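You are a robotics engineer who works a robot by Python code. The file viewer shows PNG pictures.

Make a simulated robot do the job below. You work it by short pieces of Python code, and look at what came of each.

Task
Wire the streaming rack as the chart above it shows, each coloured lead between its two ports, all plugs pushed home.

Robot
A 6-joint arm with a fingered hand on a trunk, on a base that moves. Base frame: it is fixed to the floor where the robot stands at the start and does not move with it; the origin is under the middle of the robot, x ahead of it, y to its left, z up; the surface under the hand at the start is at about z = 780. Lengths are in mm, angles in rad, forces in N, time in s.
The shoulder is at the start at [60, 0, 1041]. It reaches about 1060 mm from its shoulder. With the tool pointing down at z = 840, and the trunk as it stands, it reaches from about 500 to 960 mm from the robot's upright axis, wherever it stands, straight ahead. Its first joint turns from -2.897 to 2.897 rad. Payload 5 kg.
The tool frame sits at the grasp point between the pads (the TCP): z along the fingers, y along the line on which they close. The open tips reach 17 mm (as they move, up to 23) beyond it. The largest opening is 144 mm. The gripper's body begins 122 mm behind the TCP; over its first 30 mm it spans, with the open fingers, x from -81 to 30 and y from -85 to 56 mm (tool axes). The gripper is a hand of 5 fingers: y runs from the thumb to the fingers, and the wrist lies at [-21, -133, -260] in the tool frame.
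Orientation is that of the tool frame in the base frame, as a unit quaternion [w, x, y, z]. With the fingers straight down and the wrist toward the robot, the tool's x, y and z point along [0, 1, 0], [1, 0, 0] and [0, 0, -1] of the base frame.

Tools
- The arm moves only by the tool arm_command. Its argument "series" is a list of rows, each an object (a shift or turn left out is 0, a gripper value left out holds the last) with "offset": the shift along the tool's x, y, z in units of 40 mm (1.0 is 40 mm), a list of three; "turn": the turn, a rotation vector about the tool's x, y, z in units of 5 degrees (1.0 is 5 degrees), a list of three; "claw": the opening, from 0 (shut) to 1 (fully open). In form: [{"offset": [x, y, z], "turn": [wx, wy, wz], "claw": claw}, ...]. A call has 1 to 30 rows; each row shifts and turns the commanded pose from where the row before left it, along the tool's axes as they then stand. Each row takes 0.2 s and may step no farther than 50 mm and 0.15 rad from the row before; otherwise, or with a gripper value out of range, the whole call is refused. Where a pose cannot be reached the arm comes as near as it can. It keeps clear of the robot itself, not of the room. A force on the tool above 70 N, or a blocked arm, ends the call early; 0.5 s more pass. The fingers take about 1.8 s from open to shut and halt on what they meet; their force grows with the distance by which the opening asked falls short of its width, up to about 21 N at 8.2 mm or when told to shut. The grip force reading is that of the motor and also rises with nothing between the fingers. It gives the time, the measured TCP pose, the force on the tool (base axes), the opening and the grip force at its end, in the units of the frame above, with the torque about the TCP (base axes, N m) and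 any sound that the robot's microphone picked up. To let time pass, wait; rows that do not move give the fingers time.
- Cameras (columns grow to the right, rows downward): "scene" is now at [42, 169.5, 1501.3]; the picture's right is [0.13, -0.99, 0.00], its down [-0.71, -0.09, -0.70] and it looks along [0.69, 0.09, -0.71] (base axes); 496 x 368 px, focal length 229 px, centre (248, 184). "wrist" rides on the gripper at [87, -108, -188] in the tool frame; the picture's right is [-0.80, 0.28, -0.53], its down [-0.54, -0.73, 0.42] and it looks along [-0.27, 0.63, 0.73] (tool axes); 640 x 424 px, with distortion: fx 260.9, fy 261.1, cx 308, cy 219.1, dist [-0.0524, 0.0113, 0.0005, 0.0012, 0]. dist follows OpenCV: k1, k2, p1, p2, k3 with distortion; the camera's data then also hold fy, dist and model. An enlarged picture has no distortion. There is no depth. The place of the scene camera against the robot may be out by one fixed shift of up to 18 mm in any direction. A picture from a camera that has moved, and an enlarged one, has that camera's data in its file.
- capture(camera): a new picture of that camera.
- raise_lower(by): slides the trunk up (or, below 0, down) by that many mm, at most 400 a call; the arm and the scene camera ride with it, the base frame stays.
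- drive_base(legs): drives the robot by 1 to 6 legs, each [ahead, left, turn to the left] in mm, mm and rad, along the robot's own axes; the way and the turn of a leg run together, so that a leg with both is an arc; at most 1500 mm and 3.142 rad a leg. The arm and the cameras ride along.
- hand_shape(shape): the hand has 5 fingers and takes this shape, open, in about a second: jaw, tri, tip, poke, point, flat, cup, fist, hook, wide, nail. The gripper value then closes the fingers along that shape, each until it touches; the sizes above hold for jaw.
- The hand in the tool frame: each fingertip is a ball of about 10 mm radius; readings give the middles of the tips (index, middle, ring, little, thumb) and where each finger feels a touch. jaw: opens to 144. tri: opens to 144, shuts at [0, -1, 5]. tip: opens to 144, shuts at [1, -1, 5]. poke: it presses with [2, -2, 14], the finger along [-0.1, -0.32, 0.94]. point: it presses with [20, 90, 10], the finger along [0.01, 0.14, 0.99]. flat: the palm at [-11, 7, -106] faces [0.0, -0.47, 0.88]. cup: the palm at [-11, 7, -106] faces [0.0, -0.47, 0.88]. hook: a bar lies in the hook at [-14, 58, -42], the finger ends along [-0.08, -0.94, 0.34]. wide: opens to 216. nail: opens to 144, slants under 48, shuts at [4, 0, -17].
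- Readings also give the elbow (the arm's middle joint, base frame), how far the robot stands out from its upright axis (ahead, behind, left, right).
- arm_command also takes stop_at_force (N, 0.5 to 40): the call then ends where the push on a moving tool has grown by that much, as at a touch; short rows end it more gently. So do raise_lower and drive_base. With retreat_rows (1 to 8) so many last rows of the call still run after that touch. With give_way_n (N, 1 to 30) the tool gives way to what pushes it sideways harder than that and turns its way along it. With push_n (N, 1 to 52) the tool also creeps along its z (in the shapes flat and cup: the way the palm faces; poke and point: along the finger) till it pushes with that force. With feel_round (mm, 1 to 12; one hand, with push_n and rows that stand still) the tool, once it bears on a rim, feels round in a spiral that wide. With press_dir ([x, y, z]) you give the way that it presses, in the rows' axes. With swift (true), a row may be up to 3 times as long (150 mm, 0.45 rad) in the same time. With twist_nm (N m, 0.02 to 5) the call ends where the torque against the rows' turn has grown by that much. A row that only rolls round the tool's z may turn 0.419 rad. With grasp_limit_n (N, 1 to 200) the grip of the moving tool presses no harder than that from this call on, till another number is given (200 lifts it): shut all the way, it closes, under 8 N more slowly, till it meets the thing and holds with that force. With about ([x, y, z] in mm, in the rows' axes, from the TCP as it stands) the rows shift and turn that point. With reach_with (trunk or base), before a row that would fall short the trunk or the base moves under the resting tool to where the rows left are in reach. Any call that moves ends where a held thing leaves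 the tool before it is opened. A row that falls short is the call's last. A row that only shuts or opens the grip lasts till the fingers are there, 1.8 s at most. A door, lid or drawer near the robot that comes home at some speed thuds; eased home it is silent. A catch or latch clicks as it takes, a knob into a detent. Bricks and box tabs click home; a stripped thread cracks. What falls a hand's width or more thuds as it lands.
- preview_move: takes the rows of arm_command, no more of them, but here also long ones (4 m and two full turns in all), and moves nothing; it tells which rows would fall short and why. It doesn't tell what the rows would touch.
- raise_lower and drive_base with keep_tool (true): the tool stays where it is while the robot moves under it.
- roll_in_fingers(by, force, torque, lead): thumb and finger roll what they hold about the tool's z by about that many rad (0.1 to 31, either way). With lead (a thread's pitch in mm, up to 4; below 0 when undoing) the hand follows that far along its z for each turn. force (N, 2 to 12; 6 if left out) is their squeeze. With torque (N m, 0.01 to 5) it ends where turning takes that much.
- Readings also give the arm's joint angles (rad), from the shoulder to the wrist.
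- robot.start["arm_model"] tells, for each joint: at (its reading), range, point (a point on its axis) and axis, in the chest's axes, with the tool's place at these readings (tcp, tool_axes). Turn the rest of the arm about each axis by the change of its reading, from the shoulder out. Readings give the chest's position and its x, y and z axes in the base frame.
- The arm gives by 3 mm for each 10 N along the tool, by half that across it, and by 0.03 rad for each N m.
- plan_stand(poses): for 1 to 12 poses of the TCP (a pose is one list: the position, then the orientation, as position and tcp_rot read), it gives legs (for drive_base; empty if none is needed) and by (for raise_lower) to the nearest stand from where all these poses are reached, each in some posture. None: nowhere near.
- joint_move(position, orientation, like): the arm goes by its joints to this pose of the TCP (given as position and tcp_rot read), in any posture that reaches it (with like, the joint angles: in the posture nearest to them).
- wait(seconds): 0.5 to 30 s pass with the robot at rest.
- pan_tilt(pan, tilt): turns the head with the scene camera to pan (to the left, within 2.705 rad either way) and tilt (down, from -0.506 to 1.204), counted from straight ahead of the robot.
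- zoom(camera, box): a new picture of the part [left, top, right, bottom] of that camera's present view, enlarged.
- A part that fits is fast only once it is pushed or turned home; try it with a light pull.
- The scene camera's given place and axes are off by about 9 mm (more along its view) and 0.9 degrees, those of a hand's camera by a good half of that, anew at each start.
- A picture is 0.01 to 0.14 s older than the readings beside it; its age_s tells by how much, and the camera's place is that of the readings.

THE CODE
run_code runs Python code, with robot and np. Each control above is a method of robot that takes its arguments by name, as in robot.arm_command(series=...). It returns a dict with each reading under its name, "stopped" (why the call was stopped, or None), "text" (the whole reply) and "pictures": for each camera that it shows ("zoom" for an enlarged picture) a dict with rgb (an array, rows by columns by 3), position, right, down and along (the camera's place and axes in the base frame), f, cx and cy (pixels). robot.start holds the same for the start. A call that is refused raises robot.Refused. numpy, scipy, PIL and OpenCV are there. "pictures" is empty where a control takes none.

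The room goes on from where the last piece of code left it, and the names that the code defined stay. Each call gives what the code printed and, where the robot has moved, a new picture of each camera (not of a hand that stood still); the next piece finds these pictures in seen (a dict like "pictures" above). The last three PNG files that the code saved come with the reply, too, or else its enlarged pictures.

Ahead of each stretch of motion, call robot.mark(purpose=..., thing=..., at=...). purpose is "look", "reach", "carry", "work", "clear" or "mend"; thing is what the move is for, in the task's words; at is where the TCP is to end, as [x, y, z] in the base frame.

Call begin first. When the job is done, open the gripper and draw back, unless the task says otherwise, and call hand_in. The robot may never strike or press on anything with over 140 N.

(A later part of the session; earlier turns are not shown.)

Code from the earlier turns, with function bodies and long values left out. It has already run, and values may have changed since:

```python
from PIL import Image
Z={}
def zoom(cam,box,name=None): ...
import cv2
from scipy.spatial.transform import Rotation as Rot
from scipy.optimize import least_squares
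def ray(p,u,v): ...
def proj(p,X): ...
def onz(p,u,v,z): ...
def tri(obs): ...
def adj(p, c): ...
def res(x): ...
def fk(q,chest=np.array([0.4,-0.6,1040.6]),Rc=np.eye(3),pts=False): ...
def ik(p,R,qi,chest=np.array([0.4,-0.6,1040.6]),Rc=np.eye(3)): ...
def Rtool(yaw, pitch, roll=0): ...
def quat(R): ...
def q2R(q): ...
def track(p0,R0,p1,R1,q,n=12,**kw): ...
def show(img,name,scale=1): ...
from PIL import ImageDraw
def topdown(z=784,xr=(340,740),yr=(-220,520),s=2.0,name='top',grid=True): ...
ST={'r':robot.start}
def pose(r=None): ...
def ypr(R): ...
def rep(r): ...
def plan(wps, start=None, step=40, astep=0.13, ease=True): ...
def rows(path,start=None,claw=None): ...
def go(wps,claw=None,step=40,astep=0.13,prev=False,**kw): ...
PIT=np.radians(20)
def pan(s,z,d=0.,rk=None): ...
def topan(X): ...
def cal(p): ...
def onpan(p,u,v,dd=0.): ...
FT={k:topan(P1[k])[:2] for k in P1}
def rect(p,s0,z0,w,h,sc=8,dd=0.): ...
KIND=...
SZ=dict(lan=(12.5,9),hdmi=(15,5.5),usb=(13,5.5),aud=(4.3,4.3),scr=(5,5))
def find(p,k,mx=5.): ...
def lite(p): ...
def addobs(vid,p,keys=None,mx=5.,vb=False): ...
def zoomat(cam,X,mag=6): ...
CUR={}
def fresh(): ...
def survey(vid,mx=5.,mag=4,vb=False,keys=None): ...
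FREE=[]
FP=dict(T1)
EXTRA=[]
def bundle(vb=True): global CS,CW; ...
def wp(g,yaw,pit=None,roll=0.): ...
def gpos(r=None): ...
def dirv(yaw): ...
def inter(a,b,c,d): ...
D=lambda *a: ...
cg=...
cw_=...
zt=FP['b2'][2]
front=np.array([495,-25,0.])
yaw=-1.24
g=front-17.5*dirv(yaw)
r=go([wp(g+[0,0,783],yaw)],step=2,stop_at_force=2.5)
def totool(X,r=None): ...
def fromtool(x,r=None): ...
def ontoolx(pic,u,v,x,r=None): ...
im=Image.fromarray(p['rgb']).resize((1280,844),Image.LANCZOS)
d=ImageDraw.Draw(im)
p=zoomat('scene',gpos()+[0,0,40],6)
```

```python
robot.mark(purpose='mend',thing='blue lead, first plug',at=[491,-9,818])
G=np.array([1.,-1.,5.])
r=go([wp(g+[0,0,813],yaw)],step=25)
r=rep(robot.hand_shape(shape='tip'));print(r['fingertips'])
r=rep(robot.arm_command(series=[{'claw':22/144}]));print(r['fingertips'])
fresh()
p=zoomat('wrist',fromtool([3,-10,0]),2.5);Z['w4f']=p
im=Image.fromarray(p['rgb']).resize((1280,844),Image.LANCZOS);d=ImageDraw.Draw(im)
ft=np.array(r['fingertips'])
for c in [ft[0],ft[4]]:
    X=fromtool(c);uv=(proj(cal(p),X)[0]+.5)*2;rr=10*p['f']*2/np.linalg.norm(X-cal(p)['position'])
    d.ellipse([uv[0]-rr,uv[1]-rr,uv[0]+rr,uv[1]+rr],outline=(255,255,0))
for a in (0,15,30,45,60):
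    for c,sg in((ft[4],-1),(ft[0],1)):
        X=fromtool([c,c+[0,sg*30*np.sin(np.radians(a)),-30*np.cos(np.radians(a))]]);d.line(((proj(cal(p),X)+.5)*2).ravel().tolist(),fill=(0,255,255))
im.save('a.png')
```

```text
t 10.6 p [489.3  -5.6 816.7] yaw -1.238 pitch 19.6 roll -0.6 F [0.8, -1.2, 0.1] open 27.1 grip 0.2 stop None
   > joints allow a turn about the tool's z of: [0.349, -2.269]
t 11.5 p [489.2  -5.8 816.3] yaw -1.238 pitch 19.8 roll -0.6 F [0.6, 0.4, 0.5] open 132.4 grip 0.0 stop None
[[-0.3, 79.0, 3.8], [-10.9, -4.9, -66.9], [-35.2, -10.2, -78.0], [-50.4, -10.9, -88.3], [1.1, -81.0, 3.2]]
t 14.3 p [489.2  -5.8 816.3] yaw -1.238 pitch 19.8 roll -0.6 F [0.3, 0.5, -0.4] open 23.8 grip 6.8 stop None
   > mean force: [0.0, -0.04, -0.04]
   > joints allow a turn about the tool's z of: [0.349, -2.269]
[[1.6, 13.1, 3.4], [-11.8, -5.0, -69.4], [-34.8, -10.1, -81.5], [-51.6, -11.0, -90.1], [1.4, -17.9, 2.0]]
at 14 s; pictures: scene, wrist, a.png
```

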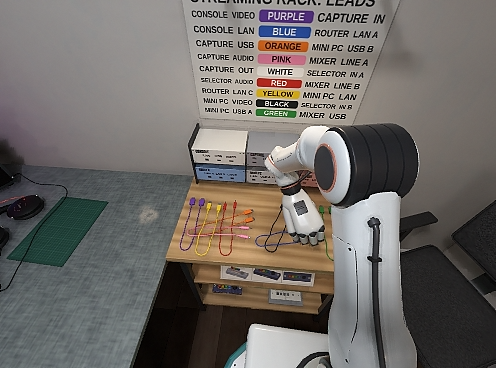

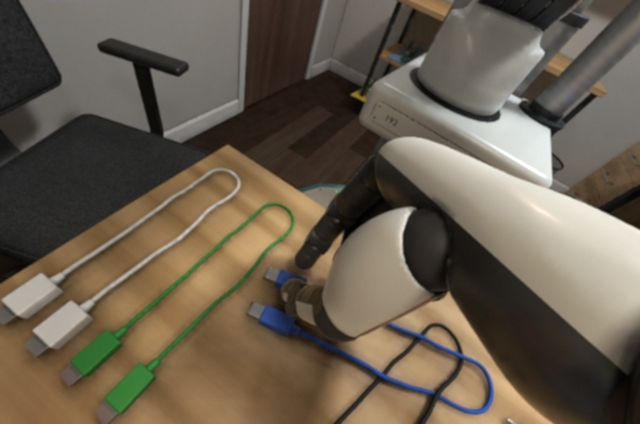

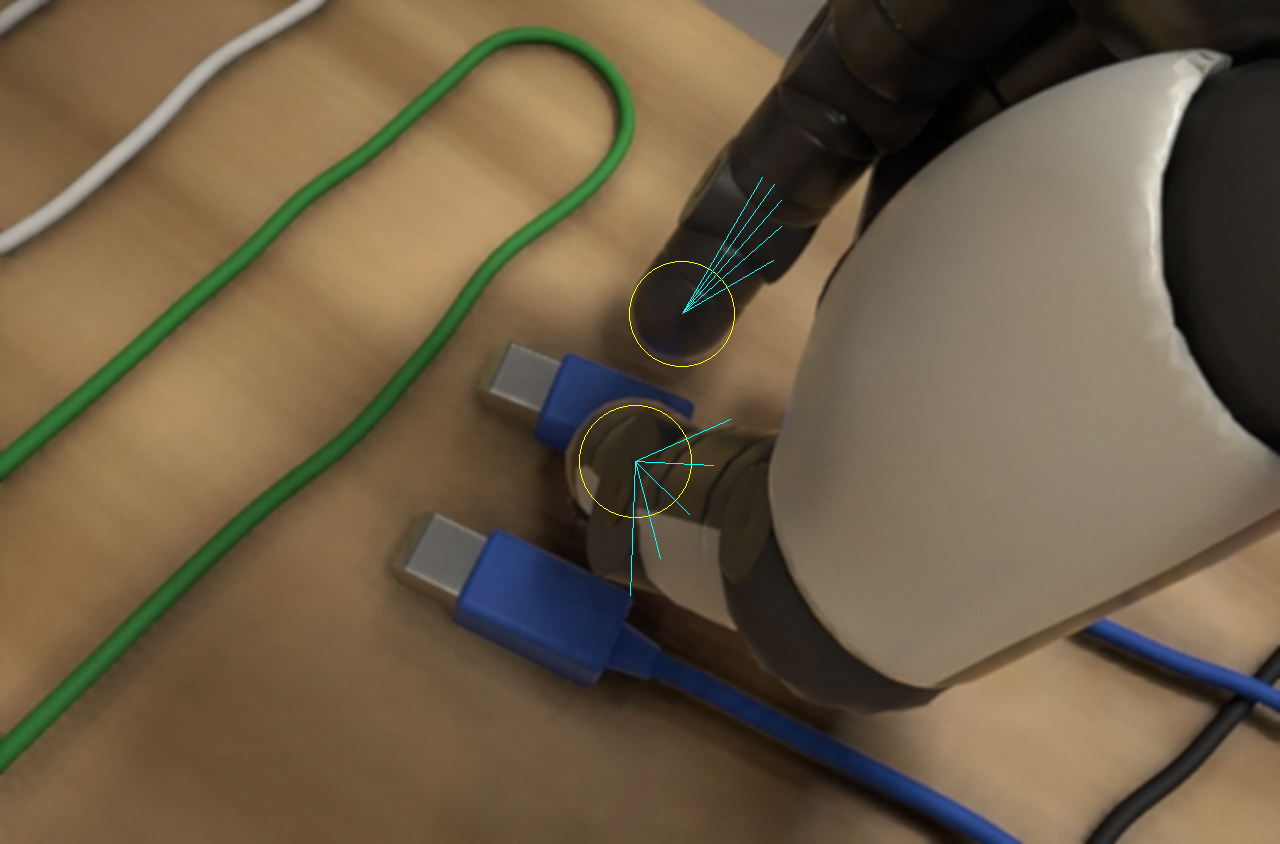

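```python
print(ST['r']['text'])
r=rep(robot.arm_command(series=[{'claw':30/144}]));print(r['fingertips'])
def tips(r=None):
    ft=np.array((r or ST['r'])['fingertips']);return (ft[0]+ft[4])/2,np.linalg.norm(ft[0]-ft[4])
print(tips())
fresh();p=zoomat('wrist',fromtool([3,-10,0]),3);show(p['rgb'],'a',1.5)
```

```text
time: 14.3
position: [489.2, -5.8, 816.3]
tcp_rot: [0.104, 0.803, -0.571, 0.137]
contact_force: [0.3, 0.5, -0.4]
mean force: [0.0, -0.04, -0.04]
torque: [0.01, 0.0, -0.02]
opening: 23.8
grasp_force: 6.8
shape: tip
fingertips: [[1.6, 13.1, 3.4], [-11.8, -5.0, -69.4], [-34.8, -10.1, -81.5], [-51.6, -11.0, -90.1], [1.4, -17.9, 2.0]]
joint angles: [-0.262, 0.571, 0.0, 1.791, -0.859, 1.747, 2.796]
elbow: [278.2, 55.9, 1317.0]
joints allow a turn about the tool's z of: [0.349, -2.269]
trunk travel left (down, up): [-450.0, 140.0]
robot x, y, heading: [0.3, 3.3, -0.001]
stands out: [647.0, 319.0, 319.0, 319.0]
chest position: [1.4, 1.5, 1040.3]
chest axes: [[1.0, 0.0, -0.0011], [0.0, 1.0, -0.0008], [0.0011, 0.0008, 1.0]]
head pan, tilt: [0.129, 0.796]
t 15.0 p [489.2  -5.8 816.3] yaw -1.238 pitch 19.8 roll -0.6 F [0.1, -0.1, -0.1] open 28.5 grip 0.0 stop None
   > mean force: [-0.23, 0.33, -0.24]
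   > joints allow a turn about the tool's z of: [0.349, -2.269]
[[-0.7, 24.1, 6.0], [-11.7, -4.9, -66.5], [-34.5, -10.5, -78.8], [-51.1, -10.8, -87.2], [0.4, -26.0, 3.8]]
(array([-0.15, -0.95,  4.9 ]), np.float64(50.160342901539266))
at 15 s; pictures: scene, wrist, a.png
```

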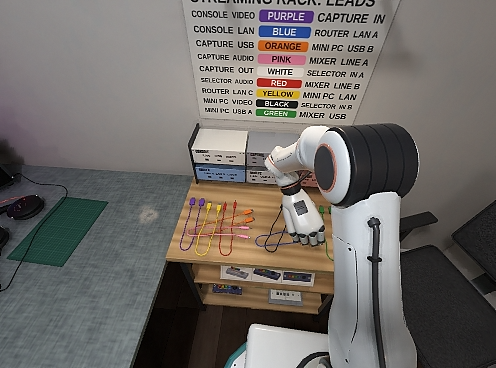

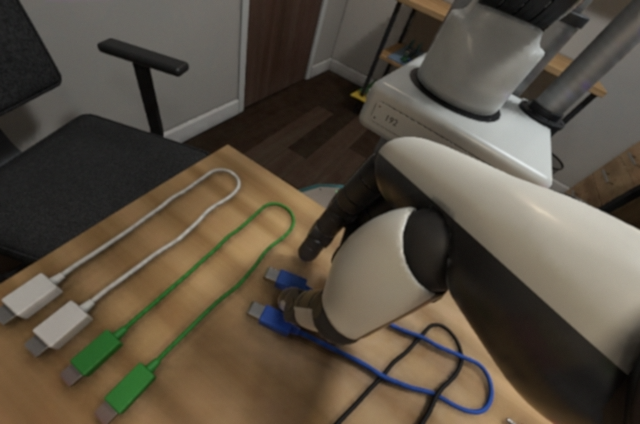

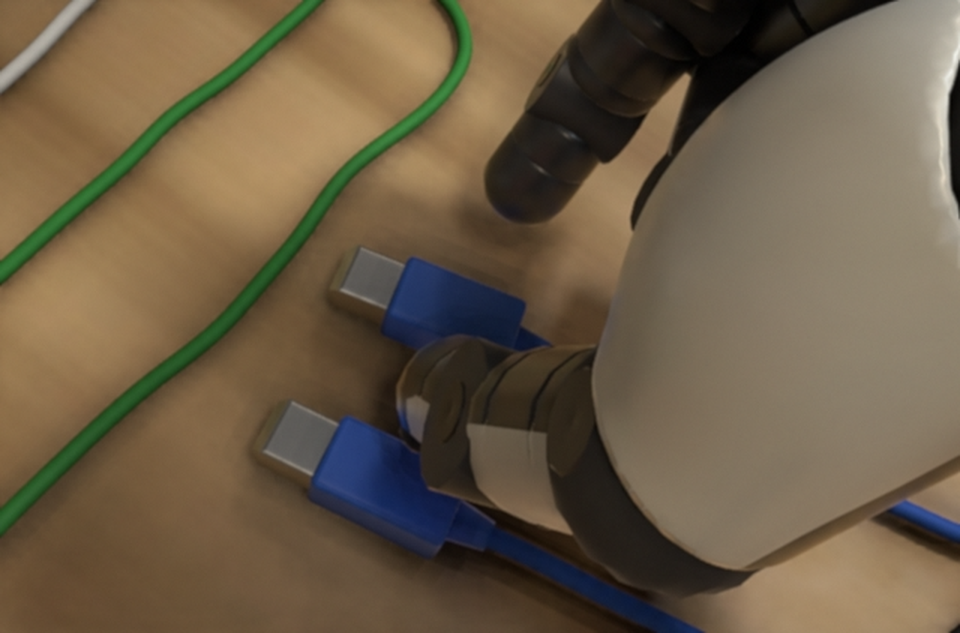

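```python
G=np.array([0.5,-1.,4.8])
def left(yaw): return np.array([-np.sin(yaw),np.cos(yaw),0.])
robot.mark(purpose='reach',thing='blue lead, first plug',at=[488,-9,795])
g2=g-left(yaw)*4
r=go([wp(g2+[0,0,806],yaw)],step=10,claw=25);print(tips())
r=go([wp(g2+[0,0,784],yaw)],step=4,stop_at_force=2.5);print(gpos(),r['fingertips'])
fresh();p=zoomat('wrist',gpos(),4);show(p['rgb'],'b',1.5)
```

```text
t 15.7 p [483.8  -7.5 808.8] yaw -1.239 pitch 20.0 roll 0.1 F [0.5, 0.3, 0.4] open 27.9 grip 0.0 stop None
   > joints allow a turn about the tool's z of: [0.175, -2.269]
(array([ 0.55, -0.45,  4.1 ]), np.float64(42.71697554836953))
t 17.4 p [482.1  -8.8 797.9] yaw -1.239 pitch 20.0 roll -0.0 F [0.0, -0.4, 1.0] open 25.0 grip 0.1 stop stopped in row 6: the force on the tool changed by as much as was asked; the commanded pose now lies on the row's line, as far along as the tool got
   > touch: [[-6.8, 24.1, 16.9], -, -, -, -]
   > joints allow a turn about the tool's z of: [0.175, -2.269]
   > stopped in row 6: the force on the tool changed by as much as was asked; the commanded pose now lies on the row's line, as far along as the tool got
[483.73 -10.47 793.56] [[0.0, 23.0, 6.1], [-12.6, -4.8, -66.7], [-35.2, -9.9, -78.0], [-51.1, -10.8, -87.8], [0.6, -24.6, 4.0]]
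at 17 s; pictures: scene, wrist, b.png
```

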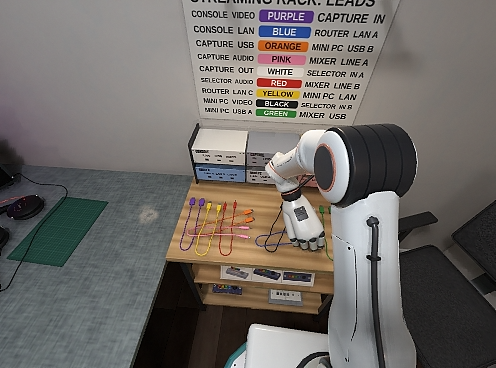

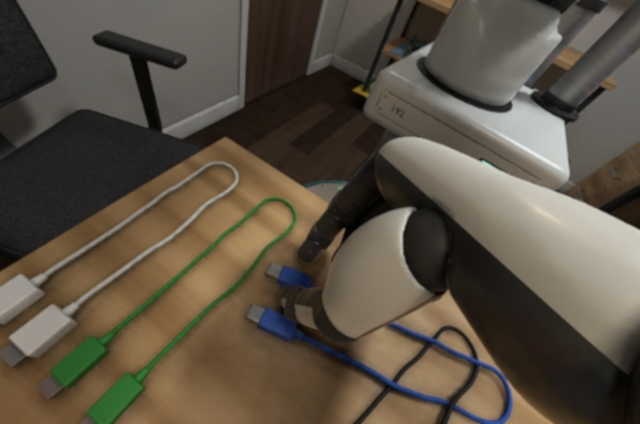

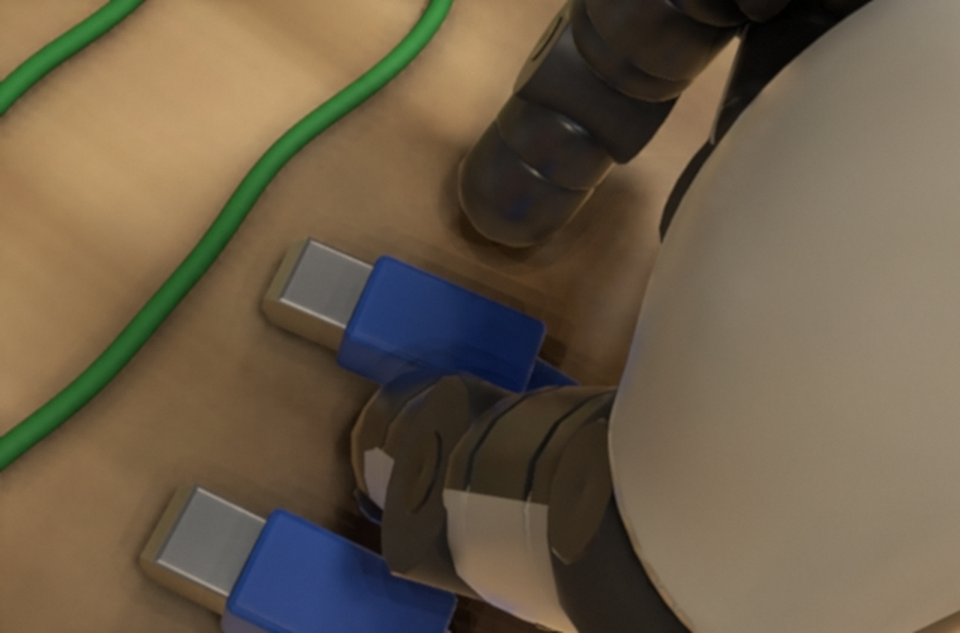

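```python
ROLL=np.radians(-2.5)
def downdir():
    return [float(a) for a in pose()[1].T@np.array([0,0,-1.])]
gg=gpos()+left(yaw)*2.0+[0,0,-1.5]
rs=rows(plan([wp(gg,yaw,roll=ROLL)],step=2))
rs+=[{},{},{'claw':0.0}]
r=rep(robot.arm_command(series=rs,push_n=4,press_dir=downdir(),grasp_limit_n=8));print(gpos(),r['fingertips'],tips())
fresh();p=zoomat('wrist',gpos(),4);show(p['rgb'],'b',1.5)
```

```text
t 19.9 p [485.5  -7.1 799.7] yaw -1.239 pitch 20.0 roll -2.3 F [1.5, -0.1, 3.1] open 7.5 grip 7.6 stop None
   > mean force: [0.75, 0.43, 4.91]
   > touch: [[1.0, 7.1, 6.8], -, -, -, [-2.4, -10.8, 8.7]]
   > joints allow a turn about the tool's z of: [0.349, -2.269]
[486.97  -8.83 795.32] [[1.4, 14.2, 5.6], [-12.6, -6.8, -75.6], [-35.6, -9.9, -86.0], [-50.9, -10.4, -94.3], [0.4, -17.4, 5.0]] (array([ 0.9, -1.6,  5.3]), np.float64(31.62151166532049))
at 20 s; pictures: scene, wrist, b.png
```

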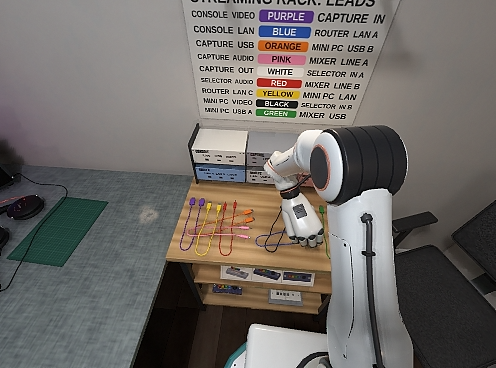

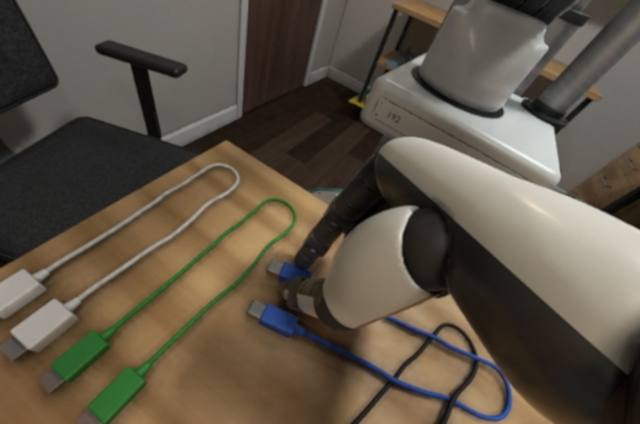

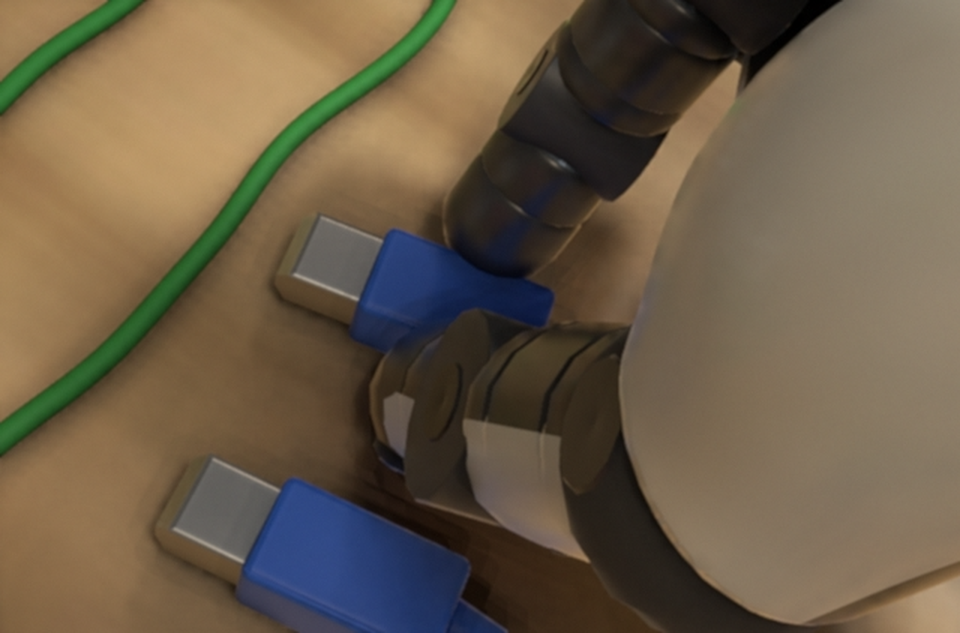

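```python
robot.mark(purpose='carry',thing='blue plug to ROUTER LAN A',at=[670,420,845])
gg=gpos()
r=go([wp(gg+[0,0,16],yaw,roll=ROLL)],step=8,grasp_limit_n=200);print(gpos(),r['fingertips'],tips())
fresh();p=zoomat('wrist',gpos(),5);Z['h1']=p;show(p['rgb'],'b',1.5)
```

```text
t 21.2 p [484.9  -7.6 813.5] yaw -1.239 pitch 20.0 roll -2.3 F [-1.1, 1.2, 0.7] open 8.1 grip 9.9 stop None
   > touch: [[1.0, 7.2, 6.9], -, -, -, [0.6, -7.5, 6.4]]
   > joints allow a turn about the tool's z of: [0.349, -2.269]
[486.37  -9.33 809.12] [[1.4, 14.2, 5.6], [-12.4, -3.6, -83.5], [-34.7, -5.9, -92.8], [-51.9, -8.4, -100.5], [0.3, -17.4, 3.8]] (array([ 0.85, -1.6 ,  4.7 ]), np.float64(31.670333121077206))
at 21 s; pictures: scene, wrist, b.png
```

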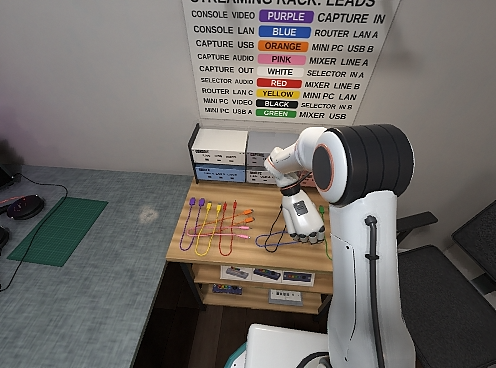

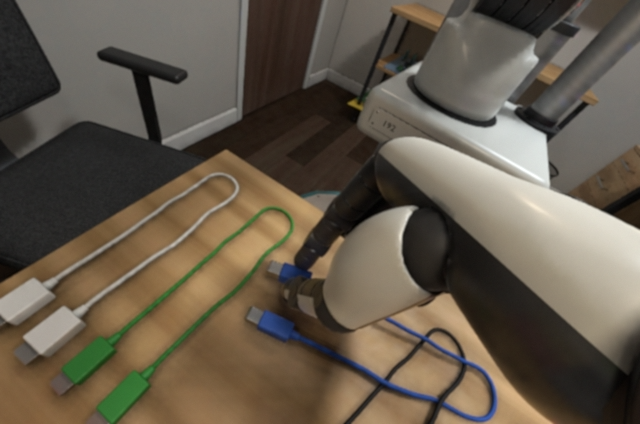

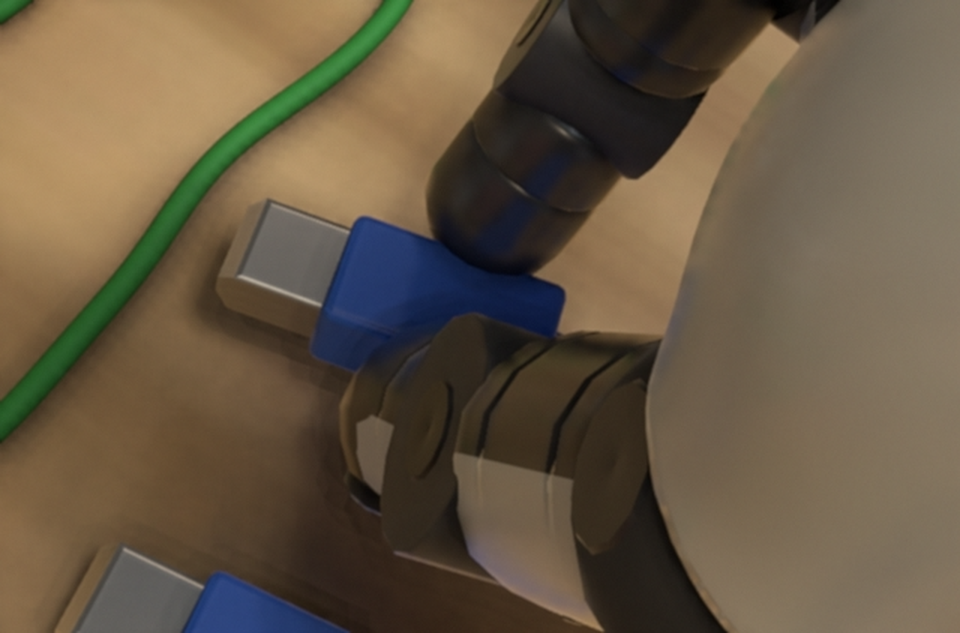

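```python
import time
from scipy.ndimage import map_coordinates
TZ=779.7
DIM=dict(lan=dict(L=28,W=15,H=12.5,sw=11.7,sh=8,sl=13,ch=1.8,cy=.6,r=1.),usb=dict(L=28,W=15,H=8.5,sw=12,sh=4.5,sl=9.5,ch=1.8,cy=.6,r=1.),hdmi=dict(L=28,W=20,H=10.5,sw=14,sh=4.5,sl=9.5,ch=1.8,cy=.6,r=1.),aud=dict(L=28,W=12,H=12,sw=3.5,sh=3.5,sl=14,ch=1.8,cy=.6,r=.5))
from scipy.spatial import ConvexHull
def parts(kind,dm):
    L,W,H,r=dm['L'],dm['W'],dm['H'],dm['r']
    if kind=='aud':
        a=np.arange(24)*np.pi/12;c=np.stack([0*a,np.cos(a),np.sin(a)],1);ex=np.array([1.,0,0])
        return np.r_[c*(W/2-r)-ex*r,c*(W/2-r)-ex*(L-r)],np.r_[c*dm['sw']/2,c*dm['sw']/2+ex*(dm['sl']-dm['ch']),c*(dm['sw']/2-dm['cy'])+ex*dm['sl']]
    B=np.array([(x,y,z) for x in(-r,-L+r) for y in(W/2-r,-W/2+r) for z in(H/2-r,-H/2+r)])
    S=np.array([(x,sy*(dm['sw']/2-k),sz*(dm['sh']/2-k)) for x,k in((0,0),(dm['sl']-dm['ch'],0),(dm['sl'],dm['cy'])) for sy in(1,-1) for sz in(1,-1)])
    return B,S
def samples(pc,kind,dm,o,R,held):
    # returns list of (part,i,j,t,off,type)
    B,S=parts(kind,dm);ub,us=proj(pc,o+B@R.T),proj(pc,o+S@R.T);out=[]
    sc=pc['f']/((o-pc['position'])@pc['along']);hb,hs=ConvexHull(ub).vertices,ConvexHull(us).vertices
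    cam=R.T@(pc['position']-o)
    ins=lambda u,h,q:cv2.pointPolygonTest(u[h].astype(np.float32),(float(q[0]),float(q[1])),True)
    for pt,V,u,h in((0,B,ub,hb),(1,S,us,hs)):
        ed=[(h[a],h[(a+1)%len(h)],0) for a in range(len(h))]
        if pt==1 and kind!='aud':
            for e in((0,4),(2,6),(4,6)):
                if not any({e[0],e[1]}=={a,b} for a,b,_ in ed): ed.append((e[0],e[1],1))
        for i,j,ty in ed:
            ln=np.linalg.norm(u[i]-u[j])/sc;n=max(int(ln/0.8),1)
            if ln<0.3: continue
            for t in (np.arange(n)+.5)/n:
                q=u[i]*(1-t)+u[j]*t;X=V[i]*(1-t)+V[j]*t
                if pt==0:
                    if cam[0]>0 and ins(us,hs,q)>-1.5*sc: continue
                    if X[0]<-dm['L']+1.5 and abs(X[1])<5.5 and abs(V[i][0]-V[j][0])<1 and (cam[0]<-dm['L'] or X[2]<2 or kind=='aud'): continue
                    if held is not None and abs(X[0]-held)<(11 if X[1]>0 else 9.5): continue
                    if held is not None and X[0]<held and (X[1]>-1 or X[2]<0): continue
                else:
                    if X[0]<0.8 or (cam[0]<=0 and ins(ub,hb,q)>-(dm['r']+0.8)*sc): continue
                out.append((pt,i,j,t,ty))
    return out
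def spos(pc,kind,dm,o,R,sm):
    B,S=parts(kind,dm);u=[proj(pc,o+B@R.T),proj(pc,o+S@R.T)];sc=pc['f']/((o-pc['position'])@pc['along'])
    a=np.array([u[s[0]][s[1]] for s in sm]);b=np.array([u[s[0]][s[2]] for s in sm]);t=np.array([s[3] for s in sm])[:,None]
    d=(b-a)/np.linalg.norm(b-a,axis=1)[:,None];n=np.stack([d[:,1],-d[:,0]],1)
    off=np.array([dm['r']*sc if s[0]==0 else 0 for s in sm])[:,None]
    return a*(1-t)+b*t+n*off,n,sc
def feat(rgb):
    f=cv2.GaussianBlur(rgb.astype(np.float32),(0,0),1.0);return np.log(f+12)
def search(Fm,q,n,rad):
    k=np.arange(-rad,rad+.01,0.5);P=q[:,None,:]+n[:,None,:]*k[None,:,None]
    def at(P): return np.stack([map_coordinates(Fm[...,c],[P[...,1],P[...,0]],order=1,mode='nearest') for c in range(3)],-1)
    dv=at(P+n[:,None,:]*1.0)-at(P-n[:,None,:]*1.0);m=dv.mean(-1,keepdims=True)
    g=np.sqrt(m[...,0]**2+4*((dv-m)**2).sum(-1));gw=g*np.exp(-0.5*(k/(rad*0.8))**2)
    i=gw.argmax(1);H,W=Fm.shape[:2];ok=(q[:,0]>3)&(q[:,0]<W-4)&(q[:,1]>3)&(q[:,1]<H-4)
    return q+n*k[i][:,None],np.clip(g[np.arange(len(i)),i]/0.12,0,1)*ok
def fitplug(pic,kind,mk,x0,prior,held=None,rads=(2.5,1.5,1,.7,.5),pc=None):
    # mk(x)->(o,R,dm)
    pc=pc or cal(pic);Fm=feat(pic['rgb']);x=np.array(x0,float)
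    for rad in rads:
        o,R,dm=mk(x);sm=samples(pc,kind,dm,o,R,held(x) if held else None);q,n,sc=spos(pc,kind,dm,o,R,sm)
        uv,w=search(Fm,q,n,max(rad*sc,2))
        def f(x):
            o,R,dm=mk(x);return np.r_[((spos(pc,kind,dm,o,R,sm)[0]-uv)*n).sum(1)*w/(sc*max(0.2,rad*0.25)),prior(x)]
        s=least_squares(f,x,loss='cauchy',x_scale='jac',max_nfev=20);x=s.x
    o,R,dm=mk(x);e=((spos(pc,kind,dm,o,R,sm)[0]-uv)*n).sum(1)/sc
    return x,dict(sm=sm,uv=uv,n=n,w=w,e=e,good=float(((abs(e)<0.3)&(w>0.4)).mean()),sc=sc)
def overlay(pic,kind,o,R,dm=None,info=None,s=1.5,port=None):
    dm=dm or DIM[kind];pc=cal(pic);im=Image.fromarray(pic['rgb']).resize((int(pic['rgb'].shape[1]*s),int(pic['rgb'].shape[0]*s)),Image.LANCZOS);d=ImageDraw.Draw(im)
    if o is not None:
        sm=info['sm'] if info else samples(pc,kind,dm,o,R,None)
        for q in (spos(pc,kind,dm,o,R,sm)[0]+.5)*s-.5: d.ellipse([q[0]-1,q[1]-1,q[0]+1,q[1]+1],fill=(0,255,255))
    if port:
        w,h=SZ[KIND[port]];s0,z0=FT[port]
        for q in (proj(pc,pan(s0+np.array([1,1,-1,-1])*w/2,z0+np.array([1,-1,-1,1])*h/2))+.5)*s-.5: d.ellipse([q[0]-1.5,q[1]-1.5,q[0]+1.5,q[1]+1.5],fill=(255,0,255))
    return im
def Rp(yaw,pit=0,roll=0): return Rot.from_euler('ZYX',[yaw,-pit,roll]).as_matrix()
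KEYS=['L','W','H','sw','sh','sl','ch','cy']
def dimfit(pic,kind,fx,fy,yaw):
    d0=np.array([DIM[kind][k] for k in KEYS])
    def mk(x):
        dm=dict(DIM[kind]);dm.update(zip(KEYS,x[3:]));return np.array([x[0],x[1],TZ+dm['H']/2]),Rp(x[2]),dm
    x,inf=fitplug(pic,kind,mk,np.r_[fx,fy,yaw,d0],lambda x:(x[3:]-d0)/np.array([2,1,1,.5,.3,2,.5,.3]),rads=(3,3,2,1.5,1,.7,.5))
    print(kind,x,inf['good']);return overlay(pic,kind,*mk(x),inf,s=1)
EXTRA.append(lambda cs,cw,rk,F,Q:np.array([(Q['w1'][2]-TZ-10.6)/0.7,(Q['g2'][2]-TZ-8.5)/1.0,(Q['b1'][2]-TZ-12.5)/1]))
bundle()
ims=[dimfit(Z['w2g'],'usb',*(FP['g2'][:2]+[14,0]),0.03),dimfit(Z['w2w'],'hdmi',*(FP['w1'][:2]+[14,1]),0.08)]
pb=zoomat('wrist',FP['b1'],6);Z['b1v']=pb;ims.append(dimfit(pb,'lan',*(FP['b1']+14*dirv(-1.3))[:2],-1.3))
def tile(ims,name,cols=2):
    w,h=max(i.width for i in ims),max(i.height for i in ims);T=Image.new('RGB',(w*min(cols,len(ims)),h*((len(ims)+cols-1)//cols)))
    for k,i in enumerate(ims): T.paste(i,((k%cols)*w,(k//cols)*h))
    T.save(name+'.png')
tile(ims,'a')
```

```text
cost 19.4 444 CS [ -0.0085   0.0047  -0.0079  -7.7948  -4.44   -19.0861] 
CW [-0.0038 -0.0047  0.0066  6.138   0.6257 -0.9627] sd [0.002  0.0024 0.0041 0.854  0.8332 1.8416] 
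 {'x0': np.float64(716.8019271059994), 'yaw': np.float64(0.04999743509153626)} 1.2227707413079483 rows 930.4177054947424 834.8785483178316
w0 [-0.0002  0.0002  0.0003 -0.1132  0.0816  0.1384]
w1 [ 0.0003 -0.0002 -0.0001  0.1441 -0.2034 -0.1138]
w2 [-0.0002 -0.     -0.0001  0.019   0.1237 -0.0334]
[]
usb [643.97 -86.53   0.03  28.07  15.47   9.81  10.4    0.09  10.88   1.74   0.6 ] 0.9036144578313253
hdmi [ 647.93 -120.72    0.08   28.55   19.53   12.34   14.25    4.34    8.69    0.14    0.61] 0.970873786407767
lan [531.42 -13.91  -1.32  28.27  15.03  13.49  11.34   8.5   13.14   1.8    0.63] 0.9944444444444445
at 21 s; pictures: a.png
```

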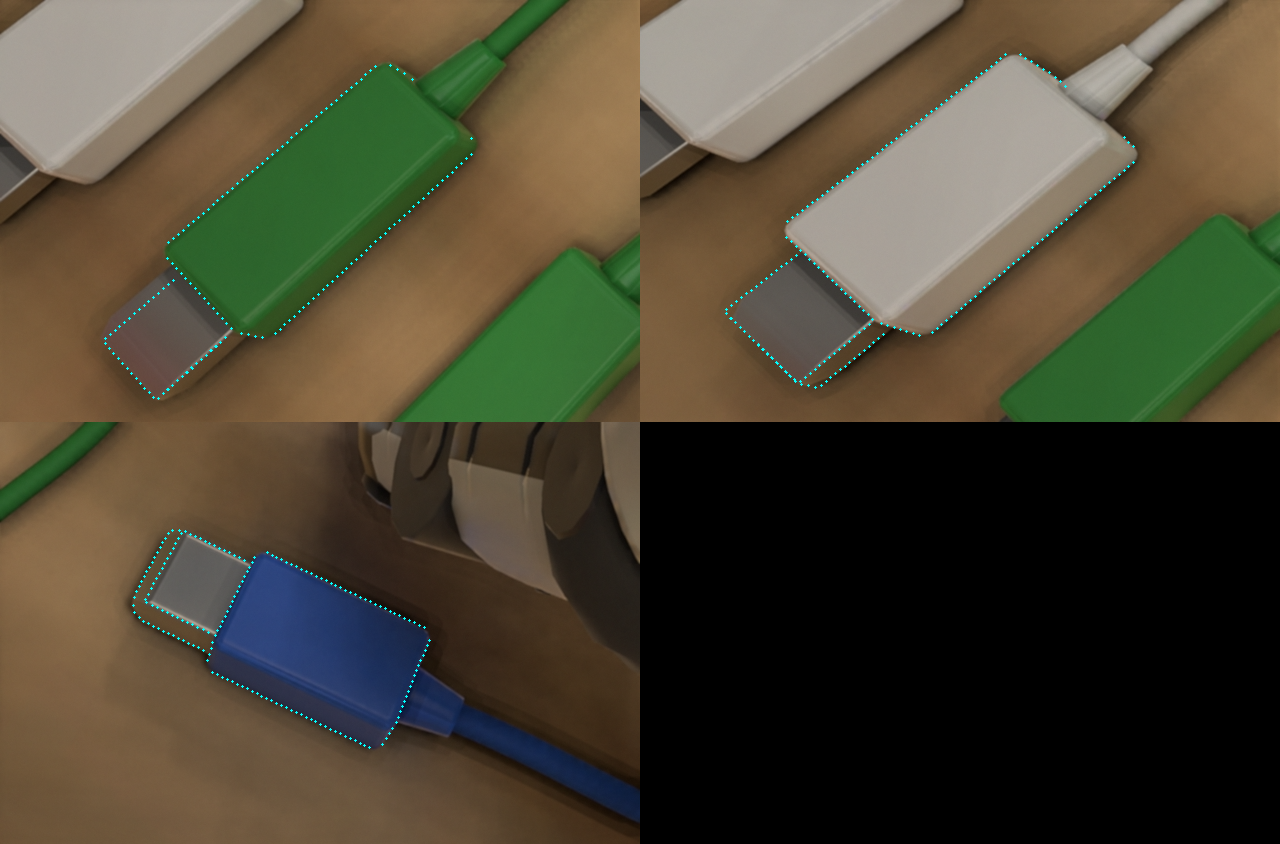

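```python
DIM['usb'].update(L=28,W=15.6,H=10,sw=12,sh=4.5,sl=10.3);DIM['hdmi'].update(L=28.2,W=19.6,H=12,sw=14,sh=4.5,sl=9.2);DIM['lan'].update(L=28.1,W=15.0,H=13.4,sw=11.5,sh=8.2,sl=13)
EXTRA[0]=lambda cs,cw,rk,F,Q:np.array([(Q['w1'][2]-TZ-11.7)/0.7,(Q['g2'][2]-TZ-9.6)/1.0,(Q['b1'][2]-TZ-13)/1])
bundle(False)
def Hf(): # 'level' hand frame axes in tool coords (x along plug, y left, z up) for the nominal pitch
    return Rtool(0,PIT).T
def inhand(kind,pic=None,x0=None,multi=True,vb=True):
    # x: pinch point along plug (neg.), lateral, height of pinch above axis, yaw, pitch, roll
    if pic is None: fresh();pic=zoomat('wrist',gpos()+pose()[1]@Hf()@[10,0,-5],6)
    p,Rt=pose();c=np.array([0.8,-1.4,4.8]);dm=DIM[kind];H=Hf()
    def loc(x):
        R=H@Rp(*x[3:6]);return c-R@x[:3],R
    def mk(x):
        o,R=loc(x);return p+Rt@o,Rt@R,dm
    x0=np.array(x0 if x0 is not None else [-17,0,max(13.5-dm['H']/2,0),0,0,-ROLL*0.7])
    pr=lambda x:np.array([(x[0]-x0[0])/8,x[1]/0.5,(x[2]-x0[2])/2,x[3]/0.2,x[4]/0.3,(x[5]-x0[5])/(0.05 if kind!='aud' else 0.002)])
    best=None
    for dx in ((0,-3,3) if multi else (0,)):
        for dp in ((0,-.15,.15) if multi else (0,)):
            x,inf=fitplug(pic,kind,mk,x0+[dx,0,0,0,dp,0],pr,held=lambda x:x[0])
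            if best is None or inf['good']>best[1]['good']: best=(x,inf)
    x,inf=best;o,R=loc(x)
    if vb: print('inhand',x[:3],'deg',np.degrees(x[3:]),'good %.2f'%inf['good'])
    return dict(x=x,o=o,R=R,kind=kind,im=overlay(pic,kind,*mk(x),inf),pic=pic)
IH=inhand('lan');IH['im'].save('a.png')
```

```text
cost 19.1 444 CS [ -0.0084   0.0047  -0.0079  -7.8055  -4.809  -19.1804] 
CW [-0.0037 -0.0047  0.0066  6.3143  0.3512 -1.3919] sd [0.002  0.0024 0.0041 0.8557 0.8334 1.8488] 
 {'x0': np.float64(716.6359569537042), 'yaw': np.float64(0.0500012174320884)} 1.2224149653854335 rows 931.1821871765923 835.7119588289855
inhand [-17.53   2.23   8.46] deg [1.33 0.6  2.08] good 1.00
at 21 s; pictures: a.png
```

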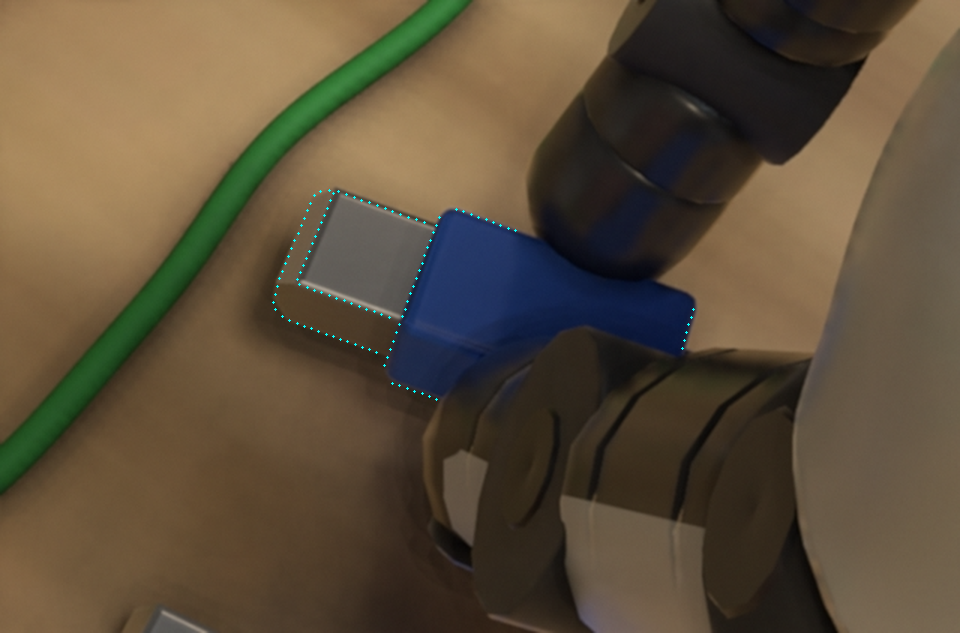

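```python
import inspect
PC=np.array([0.8,-0.1,4.8])
def inhand(kind,pic=None,x0=None,multi=True,vb=True):
    if pic is None: fresh();pic=zoomat('wrist',gpos()+pose()[1]@Hf()@[10,0,-5],6)
    p,Rt=pose();c=PC;dm=DIM[kind];H=Hf()
    def loc(x):
        R=H@Rp(*x[3:6]);return c-R@x[:3],R
    def mk(x):
        o,R=loc(x);return p+Rt@o,Rt@R,dm
    x0=np.array(x0 if x0 is not None else [-17,0,13.5-dm['H']/2,0,0,-ROLL*0.8],float)
    pr=lambda x:np.array([(x[0]-x0[0])/8,x[1]/0.3,(x[2]-x0[2])/2,x[3]/0.2,x[4]/0.3,(x[5]-x0[5])/(0.04 if kind!='aud' else 0.002)])
    best=None
    for dx in ((0,-3,3) if multi else (0,)):
        for dp in ((0,-.15,.15) if multi else (0,)):
            x,inf=fitplug(pic,kind,mk,x0+[dx,0,0,0,dp,0],pr,held=lambda x:x[0])
            if best is None or inf['good']>best[1]['good']: best=(x,inf)
    x,inf=best;o,R=loc(x)
    if vb: print('inhand',x[:3],'deg',np.degrees(x[3:]),'good %.2f'%inf['good'])
    return dict(x=x,o=o,R=R,kind=kind,im=overlay(pic,kind,*mk(x),inf),pic=pic)
r=go([wp([488,5,870],-1.2,roll=ROLL),wp([520,150,925],-0.7,roll=ROLL),wp([565,310,925],-0.2,roll=ROLL)],step=35)
print(survey('w5'))
IH=inhand('lan');IH['im'].save('b.png')
p=zoom('scene',[160,170,340,290]);show(p['rgb'],'a',2)
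```

```text
t 24.3 p [566.7 311.9 929.6] yaw -0.206 pitch 19.8 roll -3.0 F [-0.3, -0.8, 0.5] open 6.7 grip 9.2 stop None
   > touch: [[2.7, 7.5, 7.7], -, -, -, [0.5, -7.4, 6.9]]
   > joints allow a turn about the tool's z of: [1.222, -2.443]
['rt_b', 'con_usb', 'rt_c', 'con_vid', 'pc_lan', 'sL5', 'sL7', 'sM4', 'sM6', 'cap_in', 'cap_usb', 'pc_a', 'pc_b', 'pc_vid', 'mx_usb', 'sL1', 'sM0', 'sM2', 'sR6', 'cap_aud', 'cap_out', 'mx_a', 'mx_b', 'sR2', 'sR4', 'sel_a', 'sel_b', 'sel_aud', 'sM1', 'sR0', 'sL3']
inhand [-17.75  -0.05   7.47] deg [ -6.83 -20.47   3.03] good 0.45
at 25 s; pictures: scene, wrist, b.png, a.png
```

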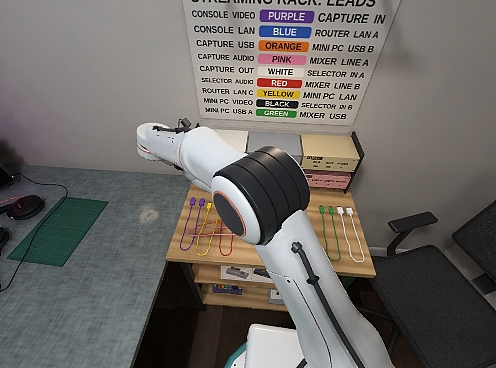

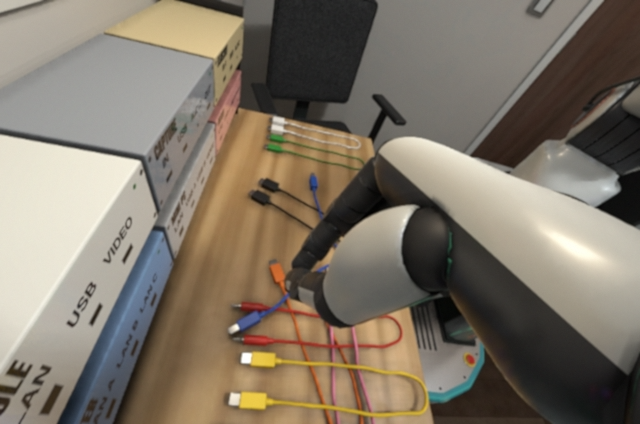

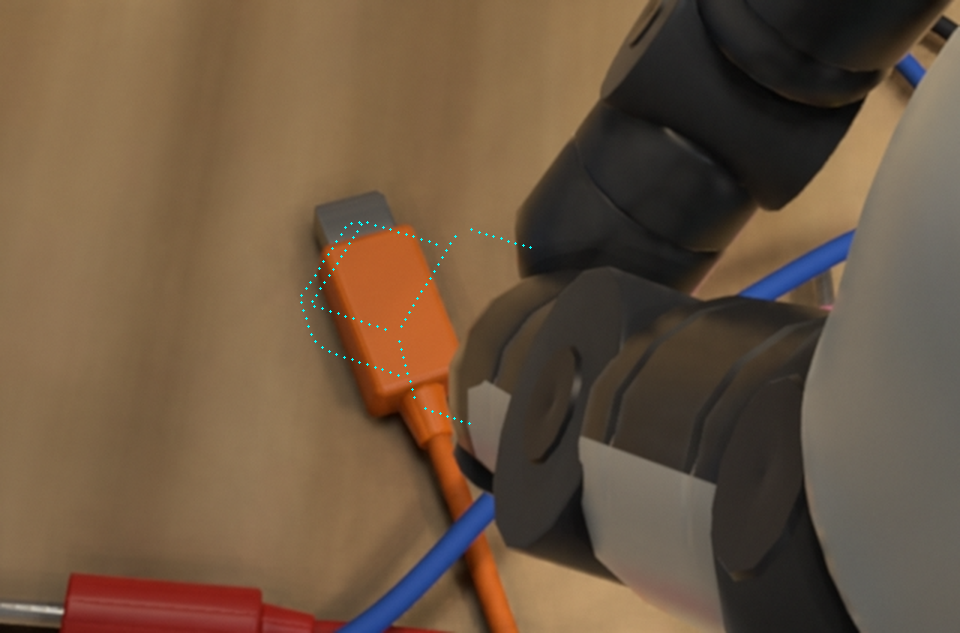

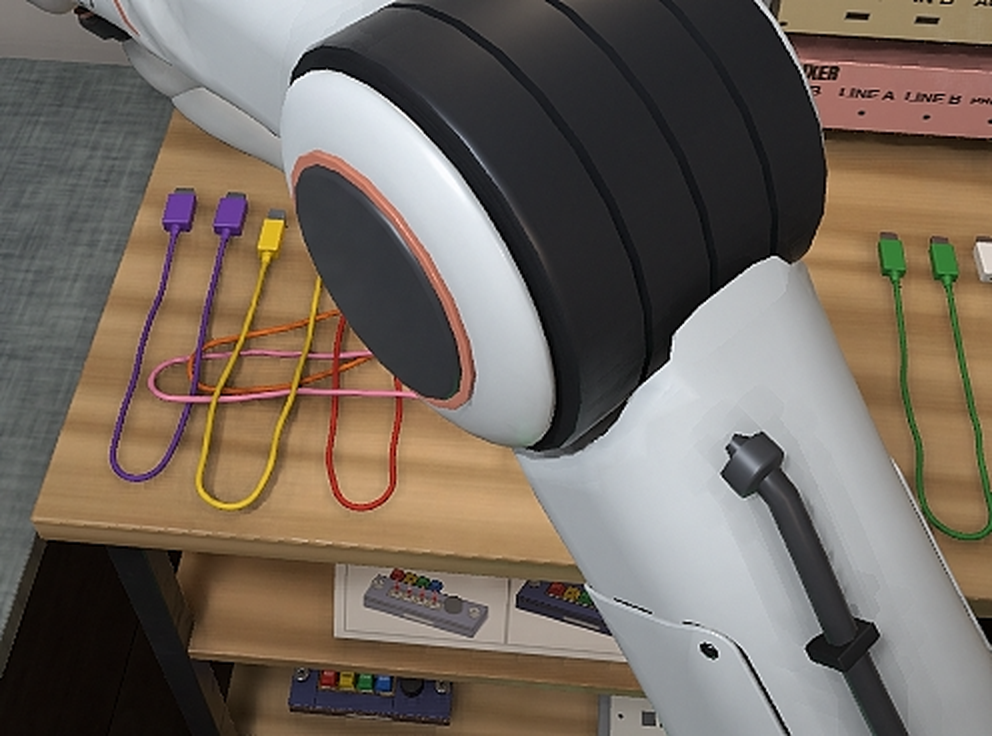

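```python
print(ST['r']['text'])
bundle()
p=zoom('wrist',[200,240,360,370]);Z['w5a']=p;show(p['rgb'],'a',1.8)
p=zoom('wrist',[220,140,380,280]);show(p['rgb'],'b',1.5)
```

```text
time: 24.3
position: [566.7, 311.9, 929.6]
tcp_rot: [0.043, 0.98, -0.097, 0.168]
contact_force: [-0.3, -0.8, 0.5]
torque: [-0.03, -0.04, -0.02]
opening: 6.7
grasp_force: 9.2
shape: tip
fingertips: [[5.2, 13.1, 5.3], [-12.5, -3.1, -84.3], [-34.7, -5.9, -92.8], [-51.9, -8.4, -100.5], [0.8, -15.3, 4.3]]
touch: [[2.7, 7.5, 7.7], -, -, -, [0.5, -7.4, 6.9]]
joint angles: [-0.834, 0.67, 0.0, 1.323, -1.271, 2.032, 2.15]
elbow: [229.2, 186.3, 1296.1]
joints allow a turn about the tool's z of: [1.222, -2.443]
trunk travel left (down, up): [-450.0, 140.0]
robot x, y, heading: [0.3, 3.3, -0.001]
stands out: [624.0, 319.0, 536.0, 319.0]
chest position: [0.8, 1.8, 1041.9]
chest axes: [[1.0, 0.0, -0.001], [0.0, 1.0, -0.0018], [0.001, 0.0018, 1.0]]
head pan, tilt: [0.129, 0.796]
cost 40.4 512 CS [ -0.0087   0.0054  -0.0075  -7.7607  -5.0249 -17.7635] 
CW [-0.0046 -0.0041  0.0072  6.0433  0.4266 -0.8395] sd [0.001  0.0012 0.0014 0.7395 0.662  1.45  ] 
 {'x0': np.float64(716.3728064681745), 'yaw': np.float64(0.04939459447641509)} 0.4663744061412458 rows 931.1605001772143 835.8026545517286
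w0 [-0.      0.      0.0001 -0.1255  0.1     0.2561]
w1 [ 0.001  -0.0002 -0.0001  0.1794 -0.1898 -0.1495]
w2 [-0.0001 -0.     -0.0001 -0.0066  0.0672 -0.0297]
w5 [-0.0009  0.0002  0.0002  0.0038  0.0227 -0.076 ]
[]
at 25 s; pictures: a.png, b.png
```

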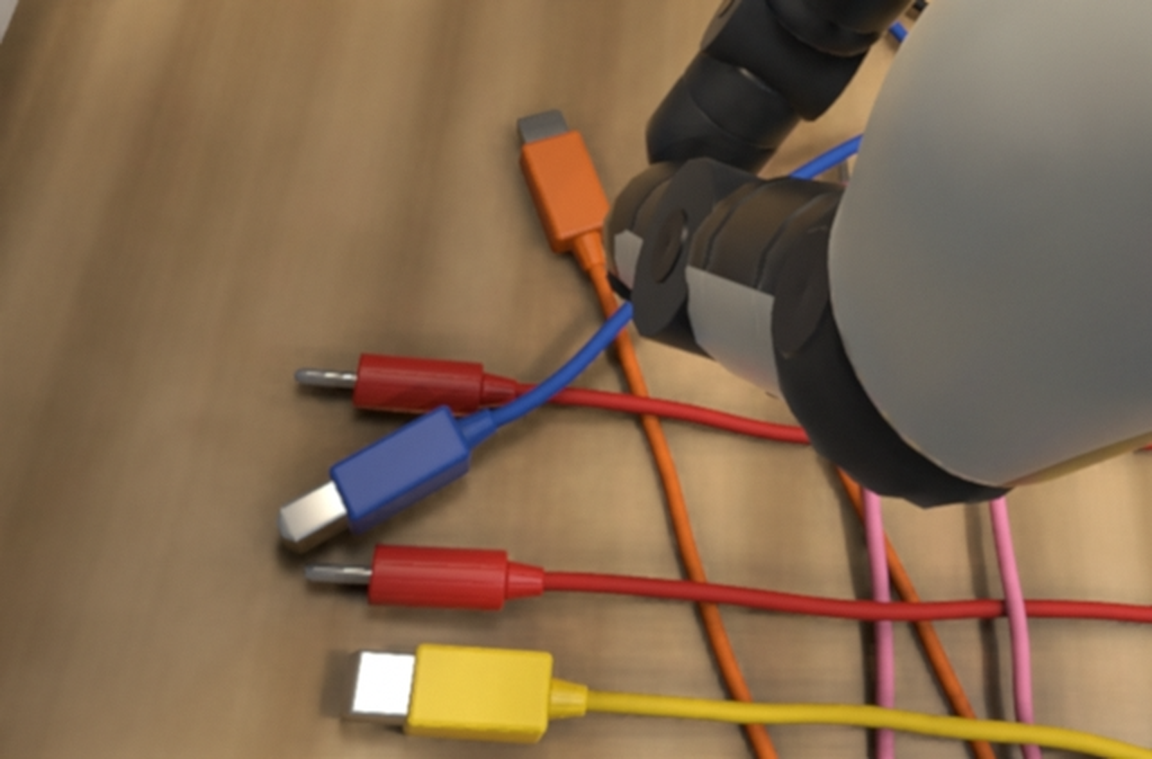

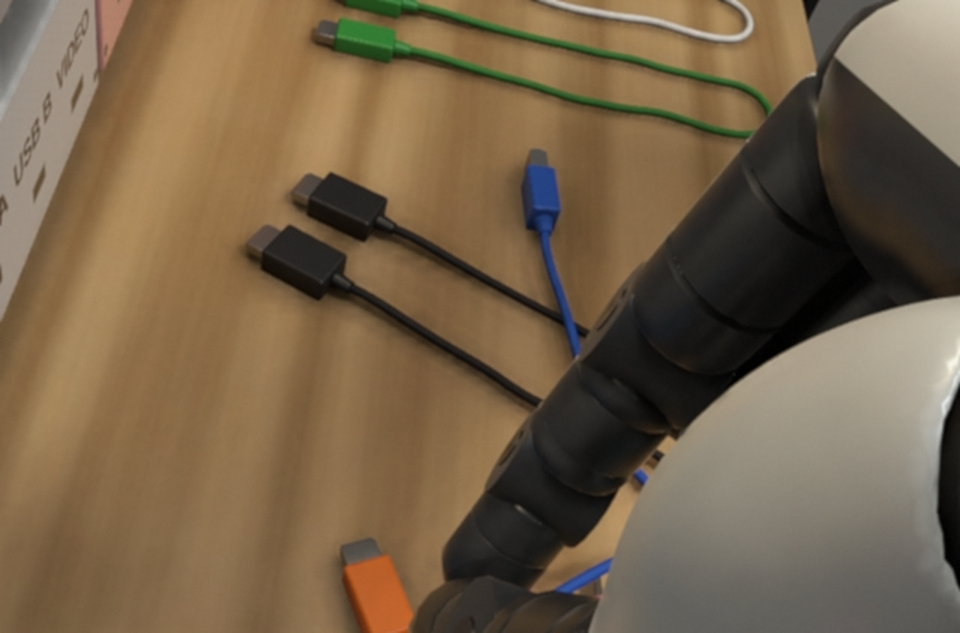

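```python
fresh()
p=zoomat('wrist',np.array([612,316,787.]),6);Z['w5b']=p
show(p['rgb'],'a',2)
def freefit(pic,kind,x0,sig=(8,8,3,.3,.2,.4),pr2=None):
    dm=DIM[kind];x0=np.array(x0,float)
    mk=lambda x:(x[:3],Rp(*x[3:]),dm)
    x,inf=fitplug(pic,kind,mk,x0,lambda x:(x-x0)/np.array(sig),rads=(3,3,2,1.5,1,.7,.5))
    print(kind,x[:3],'yaw %.3f pitch %.1f roll %.1f good %.2f'%(x[3],*np.degrees(x[4:]),inf['good']));return x,overlay(pic,kind,*mk(x),inf,s=1)
a=onz(cal(Z['w5a']),345/1.8,500/1.8,788);b=onz(cal(Z['w5a']),465/1.8,432/1.8,790);print(a,b)
ims=[]
for ro in (0,0.8,1.57,-0.8):
    x,im=freefit(p,'lan',[*a,np.arctan2(*(a-b)[1::-1]),0,ro]);ims.append(im)
tile(ims,'b')
```

```text
[614.24 324.78 788.  ] [591.73 307.17 790.  ]
lan [615.49 323.68 780.17] yaw 0.649 pitch -7.5 roll -7.9 good 0.93
lan [615.02 332.9  811.43] yaw 0.585 pitch -22.0 roll 69.8 good 0.68
lan [614.79 325.86 788.8 ] yaw 0.644 pitch -9.0 roll 86.9 good 0.90
lan [615.61 325.48 784.88] yaw 0.702 pitch -0.5 roll -18.9 good 0.91
at 25 s; pictures: a.png, b.png
```

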